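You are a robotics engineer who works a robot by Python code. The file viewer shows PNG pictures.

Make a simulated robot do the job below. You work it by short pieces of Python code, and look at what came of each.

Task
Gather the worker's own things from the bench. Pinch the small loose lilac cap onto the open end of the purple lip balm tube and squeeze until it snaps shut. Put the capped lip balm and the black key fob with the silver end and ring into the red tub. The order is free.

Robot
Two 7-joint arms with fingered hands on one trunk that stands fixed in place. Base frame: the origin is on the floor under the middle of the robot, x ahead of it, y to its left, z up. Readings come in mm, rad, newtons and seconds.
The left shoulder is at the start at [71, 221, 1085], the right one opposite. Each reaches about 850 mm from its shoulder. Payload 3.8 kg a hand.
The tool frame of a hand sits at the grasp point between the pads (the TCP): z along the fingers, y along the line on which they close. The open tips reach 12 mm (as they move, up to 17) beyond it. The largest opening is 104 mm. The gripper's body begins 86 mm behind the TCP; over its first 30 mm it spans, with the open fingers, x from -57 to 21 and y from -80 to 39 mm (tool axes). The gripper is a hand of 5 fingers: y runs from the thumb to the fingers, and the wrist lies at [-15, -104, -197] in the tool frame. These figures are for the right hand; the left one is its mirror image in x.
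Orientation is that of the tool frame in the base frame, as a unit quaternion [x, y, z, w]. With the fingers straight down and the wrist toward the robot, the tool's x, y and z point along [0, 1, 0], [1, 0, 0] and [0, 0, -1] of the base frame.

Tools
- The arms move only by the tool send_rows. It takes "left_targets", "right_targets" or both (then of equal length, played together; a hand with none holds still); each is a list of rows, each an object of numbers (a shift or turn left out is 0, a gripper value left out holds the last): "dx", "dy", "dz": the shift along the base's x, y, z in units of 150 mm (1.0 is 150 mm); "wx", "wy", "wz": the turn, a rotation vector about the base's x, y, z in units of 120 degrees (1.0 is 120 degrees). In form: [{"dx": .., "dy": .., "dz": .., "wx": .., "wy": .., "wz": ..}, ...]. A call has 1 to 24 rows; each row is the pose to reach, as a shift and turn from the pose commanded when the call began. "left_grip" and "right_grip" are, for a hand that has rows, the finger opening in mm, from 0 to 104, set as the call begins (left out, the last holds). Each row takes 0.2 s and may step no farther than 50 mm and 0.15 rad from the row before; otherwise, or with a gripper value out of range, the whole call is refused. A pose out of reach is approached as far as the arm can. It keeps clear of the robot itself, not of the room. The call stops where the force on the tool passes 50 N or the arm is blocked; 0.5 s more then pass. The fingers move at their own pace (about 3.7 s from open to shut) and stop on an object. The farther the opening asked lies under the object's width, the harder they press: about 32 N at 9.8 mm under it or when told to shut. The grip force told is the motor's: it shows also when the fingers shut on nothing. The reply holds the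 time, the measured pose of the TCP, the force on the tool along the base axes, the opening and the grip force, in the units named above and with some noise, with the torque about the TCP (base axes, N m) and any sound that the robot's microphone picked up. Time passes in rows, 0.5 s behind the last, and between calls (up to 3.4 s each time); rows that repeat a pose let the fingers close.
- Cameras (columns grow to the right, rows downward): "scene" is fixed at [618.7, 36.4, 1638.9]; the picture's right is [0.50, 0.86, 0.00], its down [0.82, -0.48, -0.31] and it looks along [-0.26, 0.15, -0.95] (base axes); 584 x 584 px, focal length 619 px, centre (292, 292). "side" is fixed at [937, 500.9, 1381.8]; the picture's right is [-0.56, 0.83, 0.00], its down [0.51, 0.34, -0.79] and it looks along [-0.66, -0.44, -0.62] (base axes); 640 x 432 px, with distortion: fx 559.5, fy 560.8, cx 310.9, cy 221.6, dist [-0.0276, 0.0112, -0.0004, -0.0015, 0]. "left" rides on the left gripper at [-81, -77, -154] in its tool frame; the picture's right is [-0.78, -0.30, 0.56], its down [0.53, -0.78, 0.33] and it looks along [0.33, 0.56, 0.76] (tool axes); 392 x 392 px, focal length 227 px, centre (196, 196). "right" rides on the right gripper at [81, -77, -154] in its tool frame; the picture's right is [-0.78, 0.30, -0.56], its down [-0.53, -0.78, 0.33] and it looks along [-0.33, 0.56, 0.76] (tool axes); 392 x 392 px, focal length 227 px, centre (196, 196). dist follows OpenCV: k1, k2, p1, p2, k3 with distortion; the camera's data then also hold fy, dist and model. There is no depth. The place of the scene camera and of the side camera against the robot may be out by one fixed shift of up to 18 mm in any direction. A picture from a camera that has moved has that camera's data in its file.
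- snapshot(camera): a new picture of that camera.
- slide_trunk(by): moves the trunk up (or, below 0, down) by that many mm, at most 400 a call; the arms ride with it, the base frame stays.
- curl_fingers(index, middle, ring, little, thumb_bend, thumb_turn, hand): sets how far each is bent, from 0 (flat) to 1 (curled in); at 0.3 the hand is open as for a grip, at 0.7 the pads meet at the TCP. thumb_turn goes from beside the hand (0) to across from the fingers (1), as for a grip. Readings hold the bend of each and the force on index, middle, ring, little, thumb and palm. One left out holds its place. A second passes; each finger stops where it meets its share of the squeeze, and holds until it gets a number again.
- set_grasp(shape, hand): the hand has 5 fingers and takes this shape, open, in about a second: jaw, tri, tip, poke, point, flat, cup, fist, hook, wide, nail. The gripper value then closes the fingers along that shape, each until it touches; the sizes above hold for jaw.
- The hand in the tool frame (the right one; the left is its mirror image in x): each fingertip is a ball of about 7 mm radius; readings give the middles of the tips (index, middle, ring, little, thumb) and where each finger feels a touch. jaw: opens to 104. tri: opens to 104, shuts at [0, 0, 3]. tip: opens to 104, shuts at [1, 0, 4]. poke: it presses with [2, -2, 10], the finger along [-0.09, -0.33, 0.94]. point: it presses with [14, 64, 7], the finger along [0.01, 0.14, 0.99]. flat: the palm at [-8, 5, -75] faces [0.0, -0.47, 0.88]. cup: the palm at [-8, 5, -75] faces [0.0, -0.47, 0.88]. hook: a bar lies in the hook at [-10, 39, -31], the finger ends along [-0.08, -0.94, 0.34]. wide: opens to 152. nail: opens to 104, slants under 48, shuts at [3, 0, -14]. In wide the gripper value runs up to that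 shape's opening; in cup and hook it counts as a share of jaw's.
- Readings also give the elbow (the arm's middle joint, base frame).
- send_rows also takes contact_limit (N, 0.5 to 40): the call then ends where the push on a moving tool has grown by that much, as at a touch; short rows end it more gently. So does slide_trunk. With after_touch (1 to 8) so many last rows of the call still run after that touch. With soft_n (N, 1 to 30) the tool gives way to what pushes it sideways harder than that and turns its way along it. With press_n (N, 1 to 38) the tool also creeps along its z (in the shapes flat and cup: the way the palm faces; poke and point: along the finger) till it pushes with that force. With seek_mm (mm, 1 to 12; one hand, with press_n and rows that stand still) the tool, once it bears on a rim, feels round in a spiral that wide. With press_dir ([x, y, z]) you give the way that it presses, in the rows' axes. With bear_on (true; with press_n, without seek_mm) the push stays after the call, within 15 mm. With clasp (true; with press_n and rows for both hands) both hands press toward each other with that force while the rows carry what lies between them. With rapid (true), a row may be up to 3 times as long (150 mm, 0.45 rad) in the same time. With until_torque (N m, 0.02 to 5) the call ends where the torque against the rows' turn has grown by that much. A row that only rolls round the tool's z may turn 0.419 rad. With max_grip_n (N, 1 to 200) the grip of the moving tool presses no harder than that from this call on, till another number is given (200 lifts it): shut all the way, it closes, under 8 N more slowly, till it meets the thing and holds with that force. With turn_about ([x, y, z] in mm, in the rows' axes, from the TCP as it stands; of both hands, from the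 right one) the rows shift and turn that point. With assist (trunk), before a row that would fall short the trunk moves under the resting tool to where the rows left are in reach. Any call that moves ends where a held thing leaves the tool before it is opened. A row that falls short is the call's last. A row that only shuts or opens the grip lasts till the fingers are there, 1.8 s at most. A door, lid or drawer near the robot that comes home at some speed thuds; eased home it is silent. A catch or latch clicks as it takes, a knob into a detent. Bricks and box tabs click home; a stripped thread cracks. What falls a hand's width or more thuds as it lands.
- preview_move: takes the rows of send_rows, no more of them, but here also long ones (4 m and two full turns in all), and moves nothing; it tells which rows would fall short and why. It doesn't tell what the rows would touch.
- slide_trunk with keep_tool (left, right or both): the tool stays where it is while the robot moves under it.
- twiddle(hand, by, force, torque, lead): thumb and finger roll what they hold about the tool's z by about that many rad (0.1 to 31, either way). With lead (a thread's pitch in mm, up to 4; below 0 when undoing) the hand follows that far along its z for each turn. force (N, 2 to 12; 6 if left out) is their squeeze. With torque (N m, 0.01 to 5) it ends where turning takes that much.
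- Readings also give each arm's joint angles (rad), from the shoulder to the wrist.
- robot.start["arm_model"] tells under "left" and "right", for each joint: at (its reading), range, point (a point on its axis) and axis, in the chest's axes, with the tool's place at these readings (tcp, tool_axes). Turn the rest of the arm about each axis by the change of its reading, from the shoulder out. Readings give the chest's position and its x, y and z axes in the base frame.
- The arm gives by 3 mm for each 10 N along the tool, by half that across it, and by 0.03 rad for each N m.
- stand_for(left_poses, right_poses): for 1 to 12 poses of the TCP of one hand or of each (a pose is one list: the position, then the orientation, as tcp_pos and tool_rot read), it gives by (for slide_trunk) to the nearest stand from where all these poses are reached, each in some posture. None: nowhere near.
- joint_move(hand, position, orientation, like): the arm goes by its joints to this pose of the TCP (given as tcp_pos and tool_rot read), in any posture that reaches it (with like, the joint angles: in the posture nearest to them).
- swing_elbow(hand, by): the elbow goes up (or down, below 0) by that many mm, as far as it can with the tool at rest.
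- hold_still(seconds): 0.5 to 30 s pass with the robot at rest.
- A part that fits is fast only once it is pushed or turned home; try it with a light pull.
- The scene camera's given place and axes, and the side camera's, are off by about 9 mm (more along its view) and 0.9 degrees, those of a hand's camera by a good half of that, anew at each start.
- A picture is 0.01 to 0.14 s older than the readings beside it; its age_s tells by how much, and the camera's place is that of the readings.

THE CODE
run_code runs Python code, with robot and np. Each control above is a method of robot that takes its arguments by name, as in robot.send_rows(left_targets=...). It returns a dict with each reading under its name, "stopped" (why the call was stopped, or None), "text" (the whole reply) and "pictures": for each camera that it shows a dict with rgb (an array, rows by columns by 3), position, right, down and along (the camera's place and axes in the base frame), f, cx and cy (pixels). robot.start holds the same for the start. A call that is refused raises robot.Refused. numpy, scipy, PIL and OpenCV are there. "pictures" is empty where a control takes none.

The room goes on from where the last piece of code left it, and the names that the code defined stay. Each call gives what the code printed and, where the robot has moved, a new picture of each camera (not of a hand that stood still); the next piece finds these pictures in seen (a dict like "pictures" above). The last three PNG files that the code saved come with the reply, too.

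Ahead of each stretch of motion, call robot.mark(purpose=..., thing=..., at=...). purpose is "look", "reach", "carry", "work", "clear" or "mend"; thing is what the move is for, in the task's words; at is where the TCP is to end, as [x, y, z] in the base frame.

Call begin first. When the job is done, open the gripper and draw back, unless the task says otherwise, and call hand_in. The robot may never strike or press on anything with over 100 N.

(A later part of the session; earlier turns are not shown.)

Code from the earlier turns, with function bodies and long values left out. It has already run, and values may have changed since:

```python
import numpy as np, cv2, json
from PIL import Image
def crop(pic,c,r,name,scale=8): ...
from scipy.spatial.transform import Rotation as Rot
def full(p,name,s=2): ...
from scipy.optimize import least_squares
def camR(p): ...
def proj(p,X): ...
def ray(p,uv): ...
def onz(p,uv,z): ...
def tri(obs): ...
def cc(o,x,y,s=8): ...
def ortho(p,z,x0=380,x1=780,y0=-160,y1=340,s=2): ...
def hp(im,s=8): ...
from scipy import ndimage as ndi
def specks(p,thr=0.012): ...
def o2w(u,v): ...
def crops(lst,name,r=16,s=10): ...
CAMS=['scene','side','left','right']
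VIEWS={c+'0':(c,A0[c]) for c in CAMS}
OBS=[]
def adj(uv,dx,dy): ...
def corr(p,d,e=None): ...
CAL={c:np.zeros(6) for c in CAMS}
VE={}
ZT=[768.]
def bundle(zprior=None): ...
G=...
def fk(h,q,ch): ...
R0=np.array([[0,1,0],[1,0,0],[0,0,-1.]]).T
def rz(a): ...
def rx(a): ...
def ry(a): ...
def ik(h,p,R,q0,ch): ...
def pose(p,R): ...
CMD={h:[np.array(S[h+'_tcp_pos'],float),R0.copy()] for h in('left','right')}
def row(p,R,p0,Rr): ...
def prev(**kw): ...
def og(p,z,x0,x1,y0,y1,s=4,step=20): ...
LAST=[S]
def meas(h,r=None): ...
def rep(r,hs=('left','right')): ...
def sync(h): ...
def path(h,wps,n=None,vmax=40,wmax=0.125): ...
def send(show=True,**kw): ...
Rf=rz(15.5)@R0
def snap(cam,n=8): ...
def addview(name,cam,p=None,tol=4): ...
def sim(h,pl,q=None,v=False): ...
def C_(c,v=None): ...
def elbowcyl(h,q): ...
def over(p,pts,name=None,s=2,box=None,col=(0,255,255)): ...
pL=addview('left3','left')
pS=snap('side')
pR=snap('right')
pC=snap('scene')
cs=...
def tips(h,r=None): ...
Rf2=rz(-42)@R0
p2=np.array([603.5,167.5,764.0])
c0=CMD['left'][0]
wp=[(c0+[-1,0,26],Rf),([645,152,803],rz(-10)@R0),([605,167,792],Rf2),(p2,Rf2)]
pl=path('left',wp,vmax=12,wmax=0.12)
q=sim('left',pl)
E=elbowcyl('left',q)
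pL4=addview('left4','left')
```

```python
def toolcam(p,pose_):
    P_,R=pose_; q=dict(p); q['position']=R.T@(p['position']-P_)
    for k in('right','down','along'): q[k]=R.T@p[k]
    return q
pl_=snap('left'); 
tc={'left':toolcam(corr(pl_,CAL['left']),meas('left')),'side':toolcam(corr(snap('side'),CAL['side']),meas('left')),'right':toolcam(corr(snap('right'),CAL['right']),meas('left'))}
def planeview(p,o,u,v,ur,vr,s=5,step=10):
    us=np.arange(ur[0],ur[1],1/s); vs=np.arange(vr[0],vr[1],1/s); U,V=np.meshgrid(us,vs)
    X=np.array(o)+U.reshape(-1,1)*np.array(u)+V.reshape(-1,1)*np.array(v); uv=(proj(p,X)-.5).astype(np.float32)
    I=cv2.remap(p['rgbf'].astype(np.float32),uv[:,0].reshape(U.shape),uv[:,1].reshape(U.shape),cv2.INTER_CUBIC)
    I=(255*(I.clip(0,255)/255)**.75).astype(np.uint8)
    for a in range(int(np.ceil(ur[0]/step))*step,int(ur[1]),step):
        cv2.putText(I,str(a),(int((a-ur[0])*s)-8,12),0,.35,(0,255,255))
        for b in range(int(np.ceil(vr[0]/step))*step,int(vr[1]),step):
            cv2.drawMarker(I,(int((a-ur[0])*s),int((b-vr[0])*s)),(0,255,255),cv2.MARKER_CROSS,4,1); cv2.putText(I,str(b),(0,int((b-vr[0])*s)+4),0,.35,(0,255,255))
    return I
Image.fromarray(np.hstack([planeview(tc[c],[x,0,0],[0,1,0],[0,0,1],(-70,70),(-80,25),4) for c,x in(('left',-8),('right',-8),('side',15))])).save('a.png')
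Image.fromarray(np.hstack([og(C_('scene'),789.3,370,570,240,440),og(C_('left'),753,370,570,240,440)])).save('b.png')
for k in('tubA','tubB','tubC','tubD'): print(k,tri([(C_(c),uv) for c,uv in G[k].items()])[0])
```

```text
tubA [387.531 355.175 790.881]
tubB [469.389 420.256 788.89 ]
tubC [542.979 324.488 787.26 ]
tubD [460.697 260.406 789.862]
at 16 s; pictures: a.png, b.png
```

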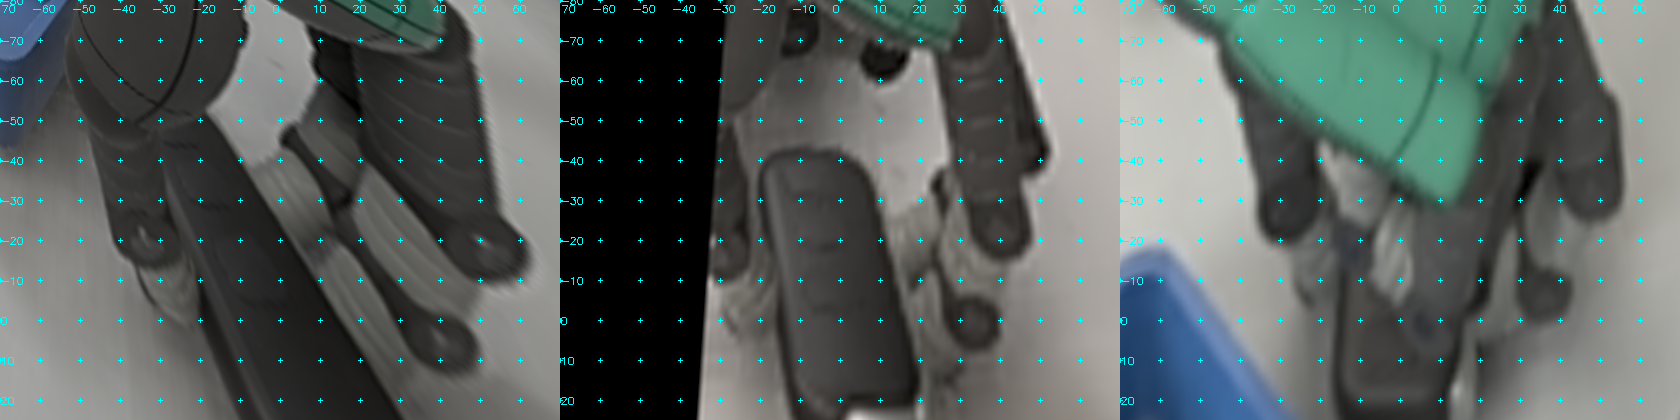

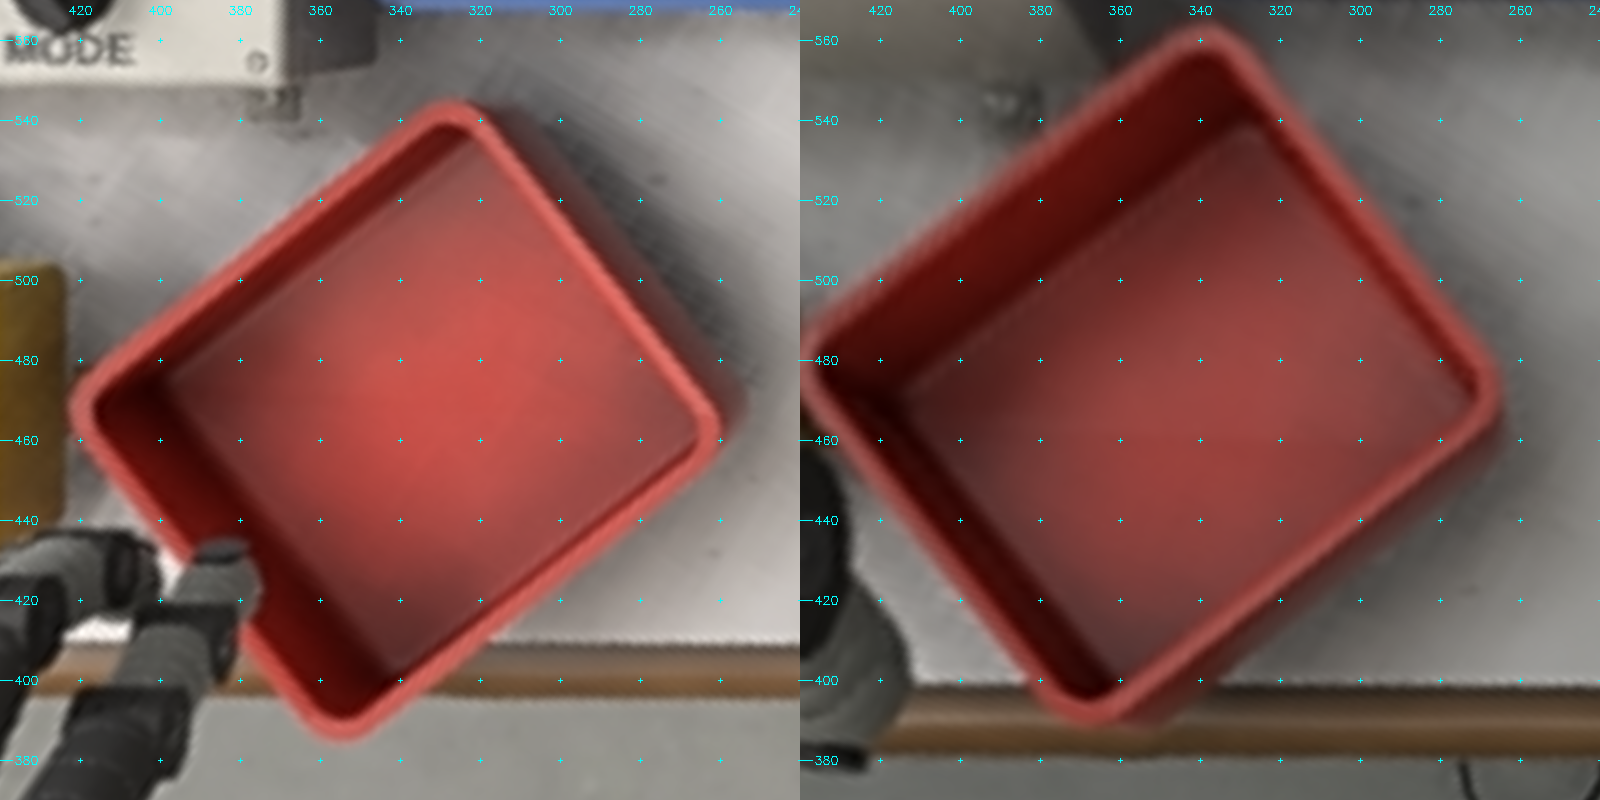

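```python
TC=np.array([465.3,340.0,0]); tu=np.array([np.cos(np.radians(-52)),np.sin(np.radians(-52)),0]); tv=np.array([-tu[1],tu[0],0])
def tilt(a): return Rot.from_rotvec(tv*np.radians(a)).as_matrix()   # >0: wrist goes forward and up
Rt=tilt(17)@rz(-52)@R0; print(Rt[:,2],Rt[:,1])
pt=TC-23*tu+11.5*tv+[0,0,771]
robot.mark(purpose='carry',thing='black key fob',at=pt.tolist())
c0=CMD['left'][0]
wp=[(c0+[-3,0,40],Rf2),([560,225,845],tilt(6)@rz(-46)@R0),([485,335,845],tilt(15)@rz(-51)@R0),([pt[0],pt[1],818],Rt)]
pl=path('left',wp,vmax=28)
print(len(pl),prev(left=pl+[(pt,Rt)])); q=sim('left',pl+[(pt,Rt)]); E=elbowcyl('left',q); print(E[E[:,2].argmin()])
r=send(left=pl)
```

```text
[-0.18   0.23  -0.956] [ 0.589 -0.754 -0.292]
14 every row is in reach
left fingertips at the last pose, as now bent (base frame): [[464.0, 345.0, 762.0], [478.0, 355.0, 762.0], [486.0, 370.0, 835.0], [496.0, 376.0, 840.0], [446.0, 381.0, 775.0]]
left [ 1.19  1.63 -0.74  2.03  1.8  -1.3  -0.51] maxerr 0.0 elbow [135. 514. 975.] wrist [446. 408. 990.]
[102.635 494.403 925.658]
t 19.5 stopped None
left
   tcp_pos=[459.5, 364.7, 816.2]
   tool_rot=[0.934, 0.323, -0.052, -0.142]
   contact_force=[-0.2, -0.1, -0.9]
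   ft_torque=[0.03, -0.01, -0.02]
   grip_width=28.0
   gripper_force=13.6
   finger forces=[6.8, 5.6, 0.0, 0.0, 12.1, 0.0]
   bend=[0.59, 0.59, 1.0, 1.0, 0.59, 1.0]
   fingertips=[[-7.9, 20.8, 4.3], [9.1, 21.8, 4.1], [24.8, -3.9, -65.4], [36.7, -5.6, -70.7], [1.4, -21.6, 3.4]]
   joint angles=[1.22, 1.592, -0.614, 2.004, 1.836, -1.456, -0.469]
   elbow=[143.2, 513.0, 972.5]
{'left_touch': [[-8.2, 17.0, 3.8], [8.8, 16.2, 3.6], None, None, [0.4, -15.9, 2.5]], "left joints allow a turn about the tool's z of": [1.047, -1.571]} [80.7, 0.1, 975.1]
left err [-0.702 -0.504 -1.8  ] [0.121 0.489 0.2  ]
at 20 s; pictures: scene, left, side
```

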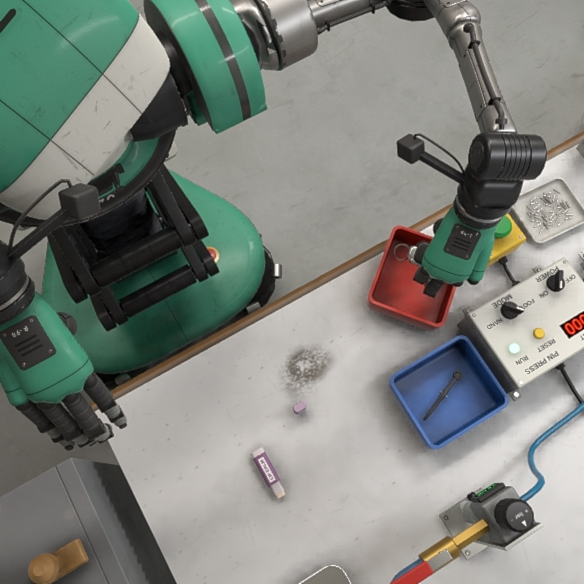

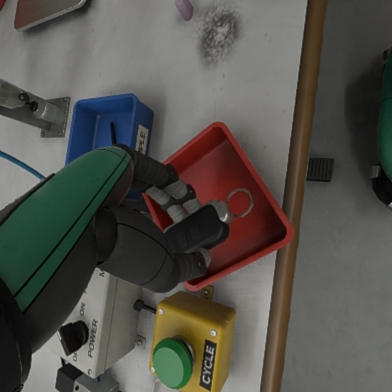

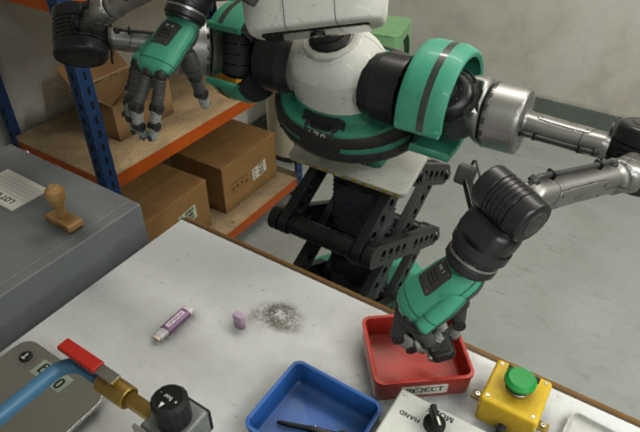

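```python
def now(cams=CAMS): return {c:corr(snap(c),CAL[c]) for c in cams}
N=now()
X,e=tri([(N['left'],np.array([240.3,202.5])),(N['scene'],np.array([402.3,252.3]))]); print(X,e,'tub coords',(X-TC)@tu,(X-TC)@tv)
p,R=meas('left'); print('tool',R.T@(X-p))
rim=np.array([TC+a*tu+b*tv+[0,0,789] for a in np.linspace(-60,60,13) for b in(-50,50)]+[TC+a*tu+b*tv+[0,0,789] for b in np.linspace(-50,50,11) for a in(-60,60)])
box=np.array([[x,y,z] for x in(-30,-15,0,15,32) for y in(-16,17) for z in(-3,13)])@R.T+p
pts=np.vstack([rim,box,X])
over(N['left'],pts,'a.png',5,(130,110,310,300));over(N['side'],pts,'b.png',6,(345,290,495,410))
```

```text
[427.203 335.181 803.484] [array([-0.3,  0.3]), array([-0.2, -0. ])] tub coords -19.657672844361425 -32.98791935487009
tool [-43.566   6.949  11.395]
at 20 s; pictures: a.png, b.png
```

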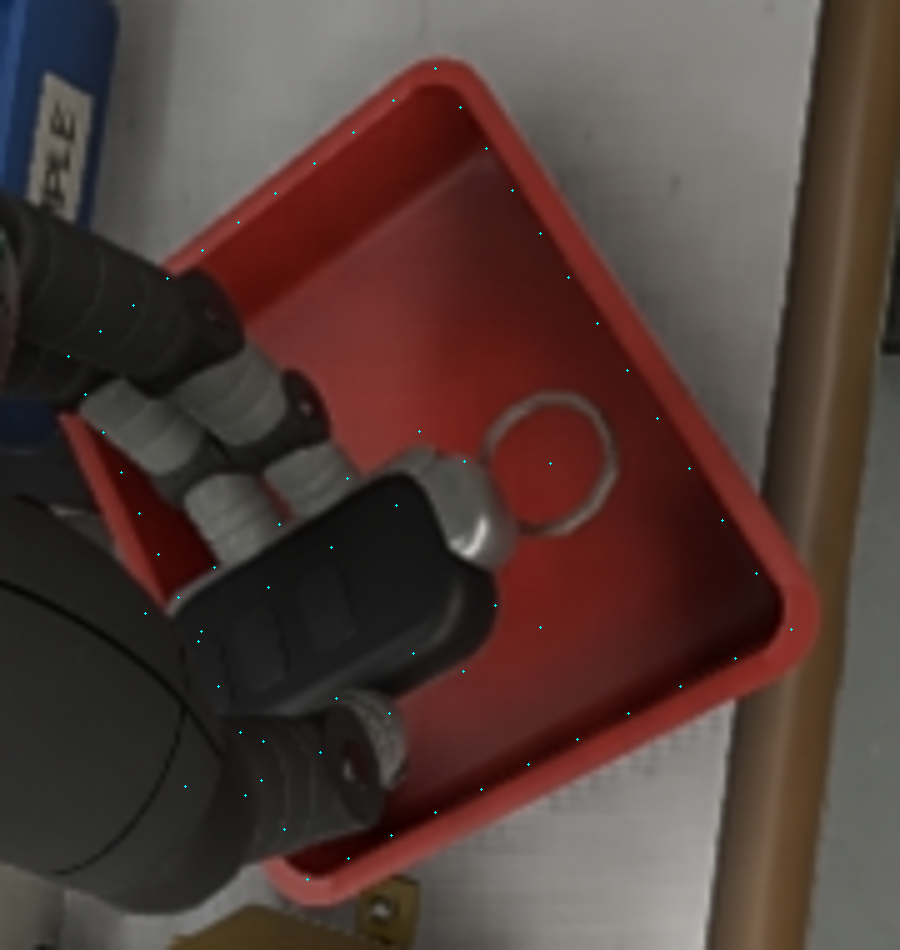

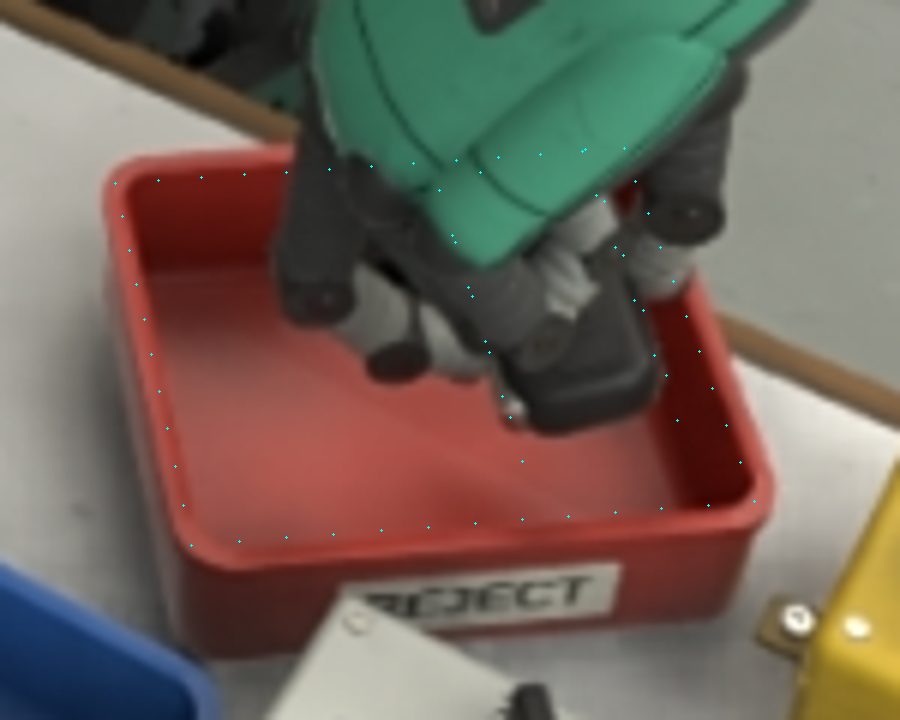

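```python
pt=TC-20.5*tu+13*tv+[0,0,770]
zs=[808,797,787,780,776,773.5,772,770.5,769,767.5,766]
r=send(left=[([pt[0],pt[1],z],Rt) for z in zs],contact_limit=2.0)
```

```text
t 22.7 stopped stopped in row 10 (left hand): the force on the tool changed by as much as was asked; the commanded pose now lies on the row's line, as far along as the tool got
left
   tcp_pos=[462.1, 363.9, 772.3]
   tool_rot=[0.934, 0.324, -0.051, -0.142]
   contact_force=[0.5, 0.3, -0.4]
   ft_torque=[0.01, 0.0, 0.01]
   grip_width=28.2
   gripper_force=13.4
   finger forces=[7.0, 5.5, 0.0, 0.0, 12.5, 0.1]
   bend=[0.6, 0.59, 1.0, 1.0, 0.59, 1.0]
   fingertips=[[-10.4, 21.3, 3.7], [8.0, 21.4, 3.4], [24.8, -3.9, -65.4], [36.7, -5.6, -70.7], [0.4, -21.5, 2.8]]
   joint angles=[1.145, 1.613, -0.682, 2.021, 1.794, -1.321, -0.496]
   elbow=[136.8, 517.4, 970.8]
{'left_touch': [[-8.3, 15.8, 4.5], [7.5, 17.4, 4.3], None, None, [-0.7, -15.7, 2.2]], "left joints allow a turn about the tool's z of": [2.618, -1.571], 'stopped in row 10 (left hand)': "the force on the tool changed by as much as was asked; the commanded pose now lies on the row's line, as far along as the tool got"} [80.7, 0.1, 975.1]
left err [-0.823 -0.258  6.3  ] [0.163 0.365 0.291]
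at 23 s; pictures: scene, left, side
```

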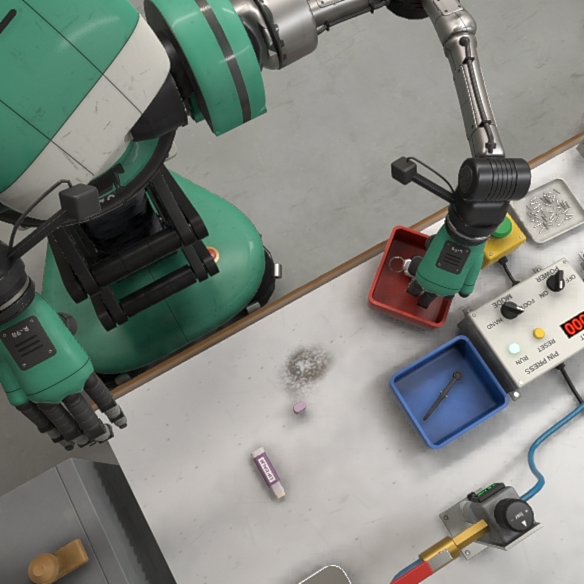

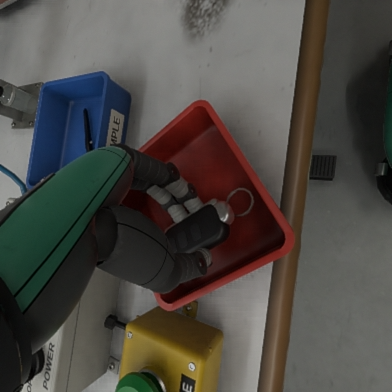

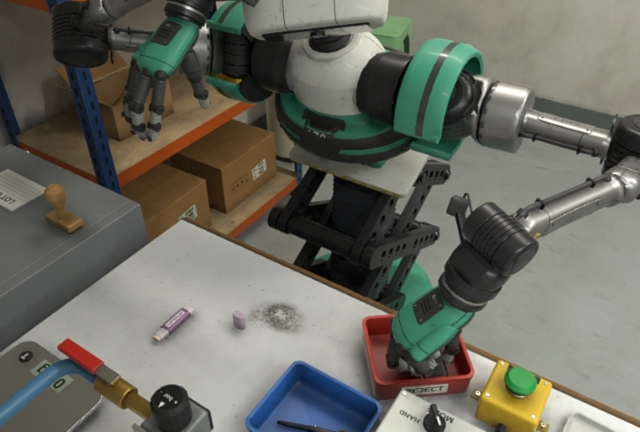

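```python
c0=CMD['left'][0].copy(); CMD['left']=[np.array([pt[0],pt[1],c0[2]]),Rt]; c0=CMD['left'][0].copy()
up=c0+tu*10+[0,0,72]
robot.mark(purpose='clear',thing='black key fob',at=up.tolist())
pl=[(c0+tu*1,Rt),(c0+tu*2,Rt),(c0+tu*2.5,Rt),(c0+tu*2.5+[0,0,1],Rt),(c0+tu*2.5+[0,0,5],Rt),(c0+tu*2.5+[0,0,13],Rt),(c0+tu*3+[0,0,26],Rt),(c0+tu*4+[0,0,43],tilt(15)@rz(-52)@R0),(c0+tu*7+[0,0,60],tilt(12)@rz(-50)@R0),(up,tilt(9)@rz(-47)@R0)]
r=send(left=pl,left_grip=42)
```

```text
t 25.2 stopped None
left
   tcp_pos=[466.8, 356.1, 845.0]
   tool_rot=[0.927, 0.366, -0.024, -0.075]
   contact_force=[0.2, 0.1, -0.2]
   ft_torque=[0.0, 0.01, 0.02]
   grip_width=42.3
   gripper_force=0.0
   finger forces=[0.0, 0.0, 0.0, 0.0, 0.0, 0.0]
   bend=[0.54, 0.54, 0.95, 0.96, 0.54, 1.0]
   fingertips=[[-8.3, 27.9, 4.4], [7.8, 27.6, 4.1], [24.6, -7.1, -55.7], [36.5, -8.4, -61.8], [-0.4, -29.7, 2.6]]
   joint angles=[1.227, 1.695, -0.599, 2.028, 1.948, -1.302, -0.44]
   elbow=[116.3, 512.8, 990.8]
{"left joints allow a turn about the tool's z of": [1.047, -1.571]} [80.6, 0.0, 975.1]
left err [-2.28  -0.178  0.7  ] [-0.09   0.169  0.105]
at 25 s; pictures: scene, left, side
```

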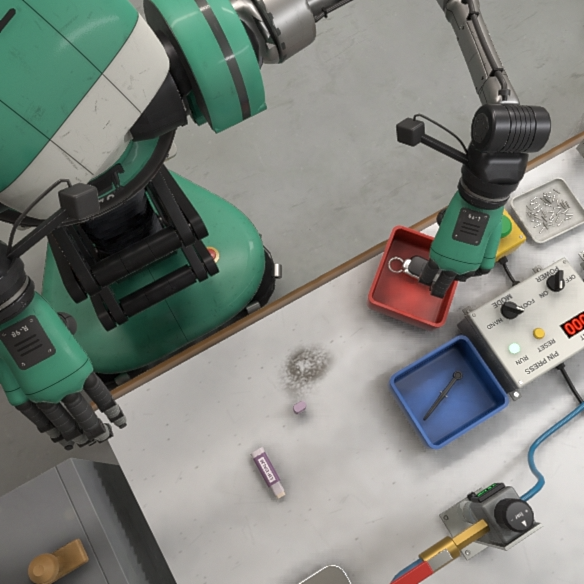

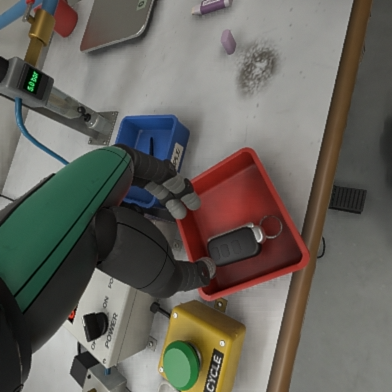

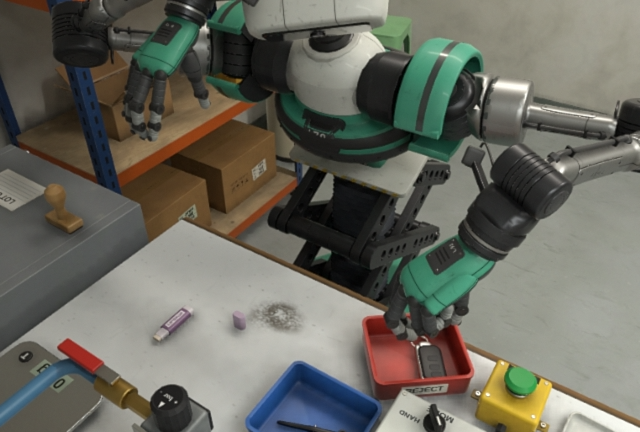

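```python
addview('left5','left');bundle((750.1,0.5))
from scipy.spatial import ConvexHull
def ringpts(w,t,r,n=6):
    r=min(r,t/2-1e-3); o=[]
    for k,(sx,sy) in enumerate([(1,1),(-1,1),(-1,-1),(1,-1)]):
        a=k*np.pi/2+np.linspace(0,np.pi/2,n); o.append(np.c_[sx*(w/2-r)+r*np.cos(a),sy*(t/2-r)+r*np.sin(a)])
    return np.vstack(o)
def verts(part):
    z0,z1,w,t,r=part; g=ringpts(w,t,r); return np.vstack([np.c_[g,np.full(len(g),z)] for z in(z0,z1)])
def sdf(part,X):
    z0,z1,w,t,r=part; r=min(r,t/2); q=np.abs(X[...,:2])-np.array([w/2-r,t/2-r])
    d=np.linalg.norm(np.maximum(q,0),axis=-1)+np.minimum(q.max(-1),0)-r
    return np.maximum(d,np.maximum(z0-X[...,2],X[...,2]-z1))
# local frame: x wide, y thin, z along axis (toward the tube's open end / the cap's closed top); origin at the tube's shoulder / cap's mouth
def samples(p,parts,P_,R,occ=None,step=1.0):
    out=[]; c=R.T@(p['position']-P_)
    for k,part in enumerate(parts):
        V=verts(part); uv=proj(p,V@R.T+P_); hv=ConvexHull(uv).vertices; cen=uv.mean(0); acc=0
        for i,j in zip(hv,np.roll(hv,-1)):
            d=uv[j]-uv[i]; L=np.linalg.norm(d); n=np.array([d[1],-d[0]])/L
            if n@(uv[i]-cen)<0: n=-n
            while acc<L:
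                a=acc/L; acc+=step; X=V[i]*(1-a)+V[j]*a; dirc=(c-X)/np.linalg.norm(c-X); Y=X+np.arange(0.3,70,0.4)[:,None]*dirc
                if any(sdf(pp,Y).min()<-0.15 for kk,pp in enumerate(parts) if kk!=k): continue
                if occ is not None and occ(p,R@X+P_): continue
                out.append((k,i,j,a,n))
            acc-=L
    return out
def spts(sm,parts):
    Vs=[verts(p) for p in parts]; return np.array([Vs[k][i]*(1-a)+Vs[k][j]*a for k,i,j,a,n in sm])
def findedge(p,uv,ns,rad):
    ts=np.arange(-rad-1,rad+1.01,0.125); Q=uv[:,None]+ns[:,None]*ts[None,:,None]-.5
    if 'spl' not in p: p['spl']=[ndi.spline_filter(p['rgbf'][...,c].astype(float)) for c in range(3)]
    v=np.stack([ndi.map_coordinates(p['spl'][c],[Q[...,1],Q[...,0]],order=3,prefilter=False,mode='nearest') for c in range(3)],-1)
    m=v.mean(-1,keepdims=True); v=np.concatenate([m,2*(v-m)],-1)
    g=np.linalg.norm(ndi.gaussian_filter1d(v,3,axis=1,order=1),axis=-1)*8
    g2=g*(np.abs(ts)<=rad)*np.exp(-ts**2/(2*(1.5*rad)**2)); pk=(g>=np.roll(g,1,1))&(g>=np.roll(g,-1,1)); j=(g2*pk).argmax(1)
    s=(g2*pk).max(1); return uv+ns*ts[j][:,None],s
def fit(views,mk,x0,sig,rads=(2.5,1.8,1.2,1.2),occ=None,gmin=4):
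    x=np.array(x0,float); sig=np.array(sig,float)
    for rad in rads:
        parts,P_,R=mk(x); D=[]
        for p in views:
            sm=samples(p,parts,P_,R,occ)
            if not sm: continue
            uv=proj(p,spts(sm,parts)@R.T+P_); ns=np.array([s[4] for s in sm]); e,s=findedge(p,uv,ns,rad)
            H,W=p['rgb'].shape[:2]; ok=(s>gmin)&(uv[:,0]>3)&(uv[:,1]>3)&(uv[:,0]<W-3)&(uv[:,1]<H-3)
            if ok.sum(): D.append((p,[a for a,o in zip(sm,ok) if o],e[ok],ns[ok],np.minimum(1,s[ok]/15)))
        def res(x,sp=False):
            parts,P_,R=mk(x); r=[((proj(p,spts(sm,parts)@R.T+P_)-e)*n).sum(1)*w for p,sm,e,n,w in D]
            if sp: return [(len(a),round(float(np.sqrt((a**2).mean())),2)) for a in r]
            return np.r_[np.concatenate(r)/0.4,(x-x0)/sig]
        s=least_squares(res,x,loss='soft_l1',x_scale=sig); x=s.x
    print('fit',res(x,True)); return x,np.sqrt(np.diag(np.linalg.inv(s.jac.T@s.jac)))
def show(p,objs,s=8,half=None,occ=None,cen=None):
    pts=[]
    for parts,P_,R in objs:
        sm=samples(p,parts,P_,R,occ,1.5)
        if sm: pts.append(spts(sm,parts)@R.T+P_)
    allv=np.vstack([verts(a)@R.T+P_ for parts,P_,R in objs for a in parts]); uv=proj(p,allv); c=(uv.min(0)+uv.max(0))/2 if cen is None else proj(p,cen)[0]
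    half=half or int((uv.max(0)-uv.min(0)).max()/2+8); c=c.astype(int)
    I=over(p,np.vstack(pts) if pts else [],None,max(2,int(np.ceil(300/half))),(c[0]-half,c[1]-half,c[0]+half,c[1]+half)); return cv2.resize(I,(600,600),interpolation=cv2.INTER_AREA)
def tile(Is,name,n=3):
    Is=list(Is)
    while len(Is)%n: Is.append(Is[0]*0)
    Image.fromarray(np.vstack([np.hstack(Is[i:i+n]) for i in range(0,len(Is),n)])).save(name)
def V_(v): c,p=VIEWS[v]; return corr(p,CAL[c],VE.get(v))
vs=[V_(v) for v in('left4','right1','scene0','side0','left0','left5')]
RT0=np.array([[0,1,0],[0,0,1],[1,0,0.]]).T
def mkT(x):
    return [(-x[3],-x[4],x[7],x[8],x[9]),(-x[4],0,x[7],x[8],x[9]),(0,x[5],x[10],x[11],x[12]),(x[5],x[6],x[13],x[14],x[15])],np.array([x[0],x[1],x[16]]),rz(x[2])@RT0
xT,sd=fit(vs,mkT,[609,21,0,50,43,15,20,19,12,5,15.5,9,3.5,12,6,2.5,756.3],[3,3,3,3,3,3,3,2,2,1.5,2,2,1.5,2,2,1,1]); print(xT,sd)
def mkC(x): return [(0,x[3],x[4],x[5],x[6])],np.array([x[0],x[1],x[7]]),rz(90+x[2])
xC,sd=fit(vs,mkC,[540,101,0,24,19,12,5,750.3],[3,3,5,2,2,2,1.5,.5]); print(xC,sd)
tile([show(p,[mkT(xT)]) for p in vs],'a.png');tile([show(p,[mkC(xC)]) for p in vs],'b.png')
```

```text
left5 matches 25 mean off [ 0.175 -0.328] [0. 0. 0.]
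scene0 99 rms 0.09
side0 61 rms 0.11
left0 32 rms 0.15
right0 54 rms 0.10
left1 32 rms 0.12
right1 53 rms 0.09
left2 11 rms 0.15
left4 27 rms 0.16
left5 25 rms 0.15
scene [-7.  11.9  6.8] [ 0.02  0.7  -0.06] +- [1.9 1.5 1. ] [0.09 0.12 0.08]
side [-12.4   6.9   6.9] [0.09 0.34 0.51] +- [1.  1.  0.9] [0.05 0.08 0.05]
left [ 2.4  3.9 -0.8] [-0.15  0.12 -0.09] +- [0.4 0.5 0.6] [0.06 0.05 0.07]
right [1.1 5.1 3.2] [-0.12  0.35 -0.4 ] +- [1.  0.7 0.8] [0.08 0.09 0.08]
z 750.2984899399896 0.4855329957942981 shift [ 5.061 -9.846 -8.267]
fit [(215, 0.29), (107, 0.33), (167, 0.19), (141, 0.37), (123, 0.42), (88, 0.32)]
[608.81   19.691  -0.596  50.316  42.807  14.415  19.216  16.733  12.211   5.434  12.375  14.503   7.251  10.668   6.064   2.534 756.201] [0.088 0.05  0.089 0.143 0.1   0.148 0.162 0.12  0.294 0.283 0.156 0.343 6.629 0.329 0.484 0.559 0.061]
fit [(106, 0.28), (54, 0.26), (43, 0.46), (55, 0.13), (45, 0.18), (64, 0.17)]
[539.014  99.239  -0.332  23.515  18.807  11.586   4.901 749.964] [0.047 0.057 0.675 0.289 0.245 0.171 0.298 0.186]
at 25 s; pictures: a.png, b.png
```

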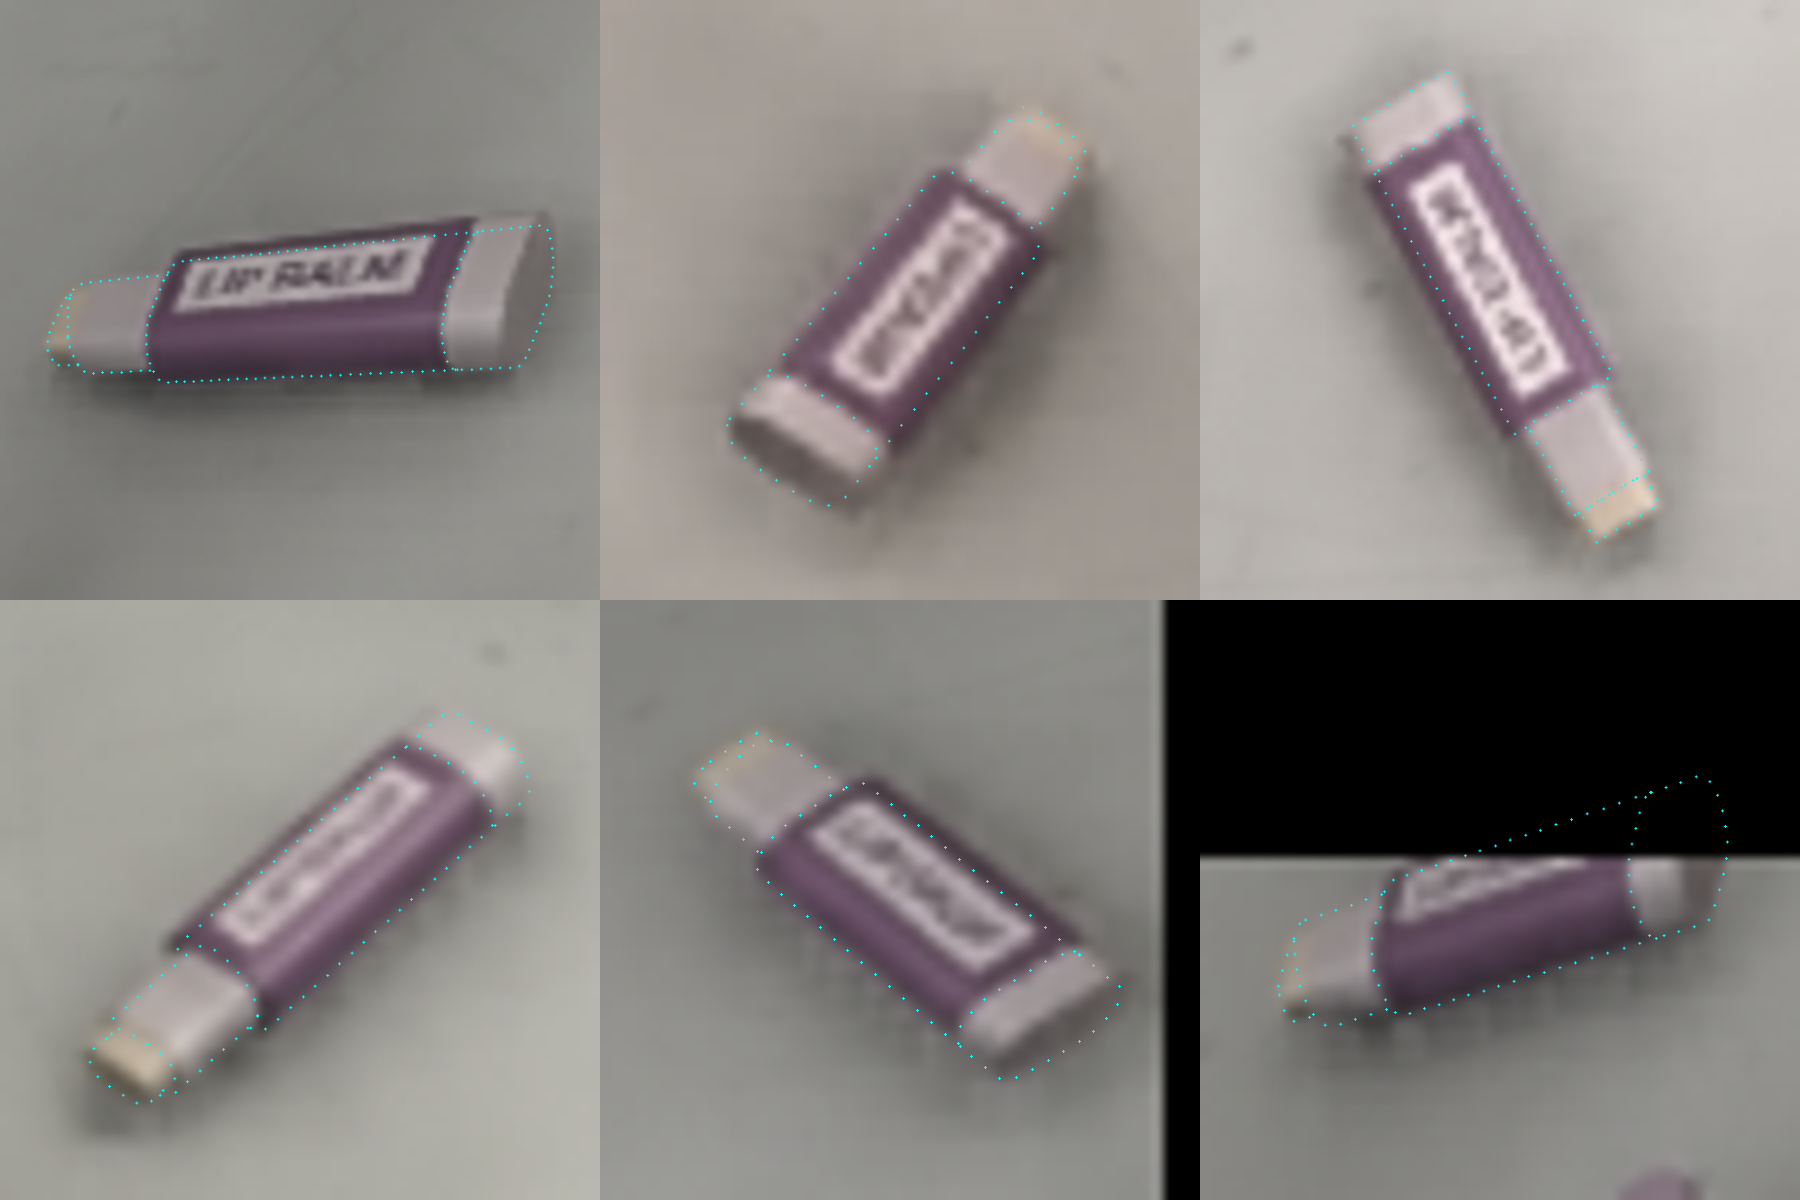

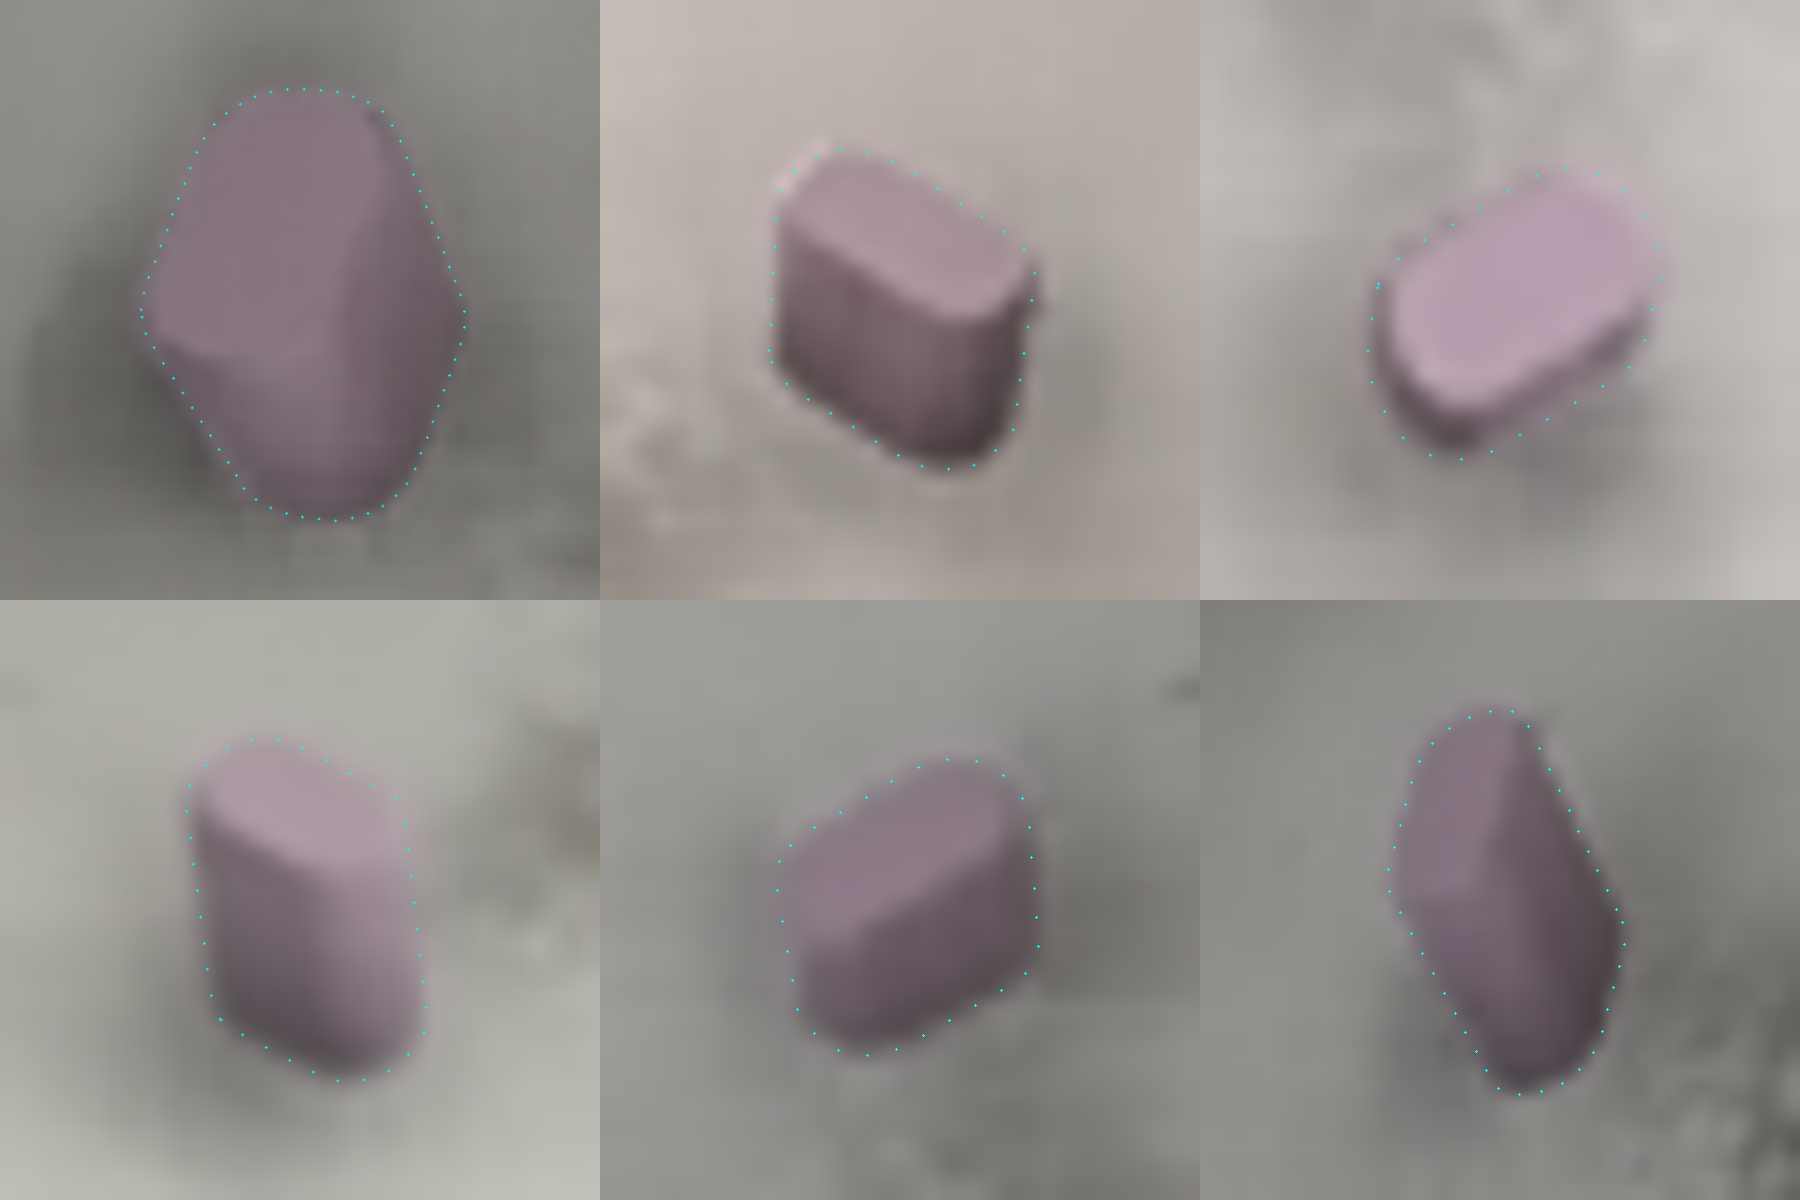

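```python
xT,sd=fit(vs[:5],mkT,[608.8,19.3,0,50.3,42.8,14.5,19.3,18.8,11.6,4.9,15,8,3,12,6,2.5,756.1],[1,1,1,1,1,1,1,.5,.5,.5,1,1,1,1,1,1,.5],rads=(0.9,0.9,0.8)); print(xT,sd)
tile([show(p,[mkT(xT)]) for p in vs[:3]],'a.png')
Rg=rz(90)@R0; pg=np.array([579.0,19.3,762.0])
wp=[([520,250,860],rz(-10)@R0),([570,90,850],rz(58)@R0),(pg+[0,0,45],Rg)]
pl=path('left',wp,vmax=30,wmax=0.12); print(len(pl))
print(prev(left=pl)); print(prev(left=pl[::2]+[pl[-1],(pg,Rg)]))
q=np.array(LAST[0]['left_joint angles']); ch=(LAST[0]['chest position'],LAST[0]['chest axes']); TR=tips('right')
for p,R in pl+[(pg+[0,0,20],Rg),(pg,Rg)]:
    q,e=ik('left',p,R,q,ch); E=elbowcyl('left',q); J=fk('left',q,ch)[2]
    seg=J[4]+np.linspace(0,1,30)[:,None]*(J[5]-J[4])
    print(np.round(q,2),round(e,1),E[E[:,2].argmin()].round(),'fore-to-Rtips',np.linalg.norm(seg[:,None]-TR[None],axis=2).min().round())
qg=q
```

```text
fit [(230, 0.19), (113, 0.21), (184, 0.16), (145, 0.22), (123, 0.2)]
[608.679  19.114   0.262  49.964  42.654  14.369  19.438  18.803  11.859   4.978  12.726   7.291   2.204  10.896   5.483   2.279 756.39 ] [0.075 0.049 0.091 0.114 0.092 0.136 0.155 0.106 0.244 0.222 0.236 0.494 0.494 0.357 0.48  0.56  0.063]
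24
every row is in reach
left fingertips at the last pose, as now bent (base frame): [[586.0, 47.0, 803.0], [570.0, 47.0, 803.0], [553.0, 12.0, 862.0], [542.0, 11.0, 869.0], [578.0, -11.0, 804.0]]
every row is in reach
left fingertips at the last pose, as now bent (base frame): [[586.0, 47.0, 758.0], [570.0, 47.0, 758.0], [553.0, 12.0, 817.0], [542.0, 11.0, 824.0], [578.0, -11.0, 759.0]]
[ 1.23  1.68 -0.59  2.04  1.92 -1.29 -0.39] 0.0 [ 96. 505. 934.] fore-to-Rtips 506.0
[ 1.23  1.66 -0.58  2.06  1.87 -1.28 -0.29] 0.0 [100. 507. 930.] fore-to-Rtips 495.0
[ 1.24  1.62 -0.56  2.1   1.79 -1.27 -0.12] 0.0 [110. 512. 922.] fore-to-Rtips 477.0
[ 1.25  1.56 -0.54  2.14  1.68 -1.29  0.07] 0.0 [125. 515. 910.] fore-to-Rtips 455.0
[ 1.28  1.48 -0.55  2.18  1.56 -1.32  0.26] 0.0 [143. 517. 897.] fore-to-Rtips 433.0
[ 1.31  1.4  -0.56  2.21  1.43 -1.38  0.45] 0.0 [165. 516. 884.] fore-to-Rtips 410.0
[ 1.35  1.32 -0.59  2.24  1.31 -1.44  0.62] 0.0 [188. 511. 871.] fore-to-Rtips 386.0
[ 1.4   1.22 -0.64  2.25  1.2  -1.56  0.78] 0.0 [218. 501. 859.] fore-to-Rtips 360.0
[ 1.46  1.11 -0.7   2.24  1.09 -1.68  0.93] 0.0 [248. 487. 850.] fore-to-Rtips 332.0
[ 1.51  1.   -0.76  2.23  1.01 -1.79  1.06] 0.0 [277. 470. 844.] fore-to-Rtips 305.0
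[ 1.55  0.9  -0.82  2.19  0.93 -1.89  1.18] 0.0 [302. 451. 841.] fore-to-Rtips 278.0
[ 1.59  0.81 -0.87  2.15  0.87 -1.99  1.3 ] 0.0 [324. 431. 840.] fore-to-Rtips 252.0
[ 1.74  0.77 -1.04  2.1   0.91 -2.01  1.47] 0.0 [336. 425. 866.] fore-to-Rtips 225.0
[ 1.89  0.73 -1.22  2.04  0.99 -2.01  1.65] 0.0 [342. 416. 898.] fore-to-Rtips 200.0
[ 2.02  0.66 -1.36  1.96  1.07 -2.01  1.82] 0.0 [345. 397. 926.] fore-to-Rtips 176.0
[ 2.12  0.58 -1.48  1.89  1.16 -2.01  1.96] 0.0 [347. 369. 949.] fore-to-Rtips 154.0
[ 2.19  0.5  -1.57  1.8   1.24 -2.01  2.1 ] 0.0 [352. 337. 967.] fore-to-Rtips 134.0
[ 2.24  0.41 -1.64  1.71  1.33 -2.01  2.21] 0.0 [359. 306. 981.] fore-to-Rtips 116.0
[ 2.27  0.33 -1.7   1.61  1.41 -2.01  2.32] 0.0 [367. 278. 989.] fore-to-Rtips 101.0
[ 2.29  0.24 -1.75  1.51  1.48 -2.01  2.42] 0.0 [373. 251. 991.] fore-to-Rtips 90.0
[ 2.29  0.16 -1.79  1.41  1.55 -2.01  2.51] 0.0 [378. 226. 990.] fore-to-Rtips 84.0
[ 2.28  0.09 -1.82  1.31  1.61 -2.01  2.59] 0.0 [382. 205. 987.] fore-to-Rtips 83.0
[ 2.27  0.04 -1.85  1.25  1.65 -2.01  2.63] 0.0 [384. 192. 984.] fore-to-Rtips 83.0
[ 2.27  0.02 -1.86  1.22  1.67 -2.01  2.65] 0.0 [384. 185. 982.] fore-to-Rtips 83.0
[ 2.23  0.01 -1.88  1.22  1.65 -1.97  2.67] 0.0 [388. 183. 971.] fore-to-Rtips 78.0
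[ 2.2   0.01 -1.9   1.23  1.64 -1.94  2.69] 0.0 [391. 181. 961.] fore-to-Rtips 78.0
at 25 s; pictures: scene, side, a.png
```

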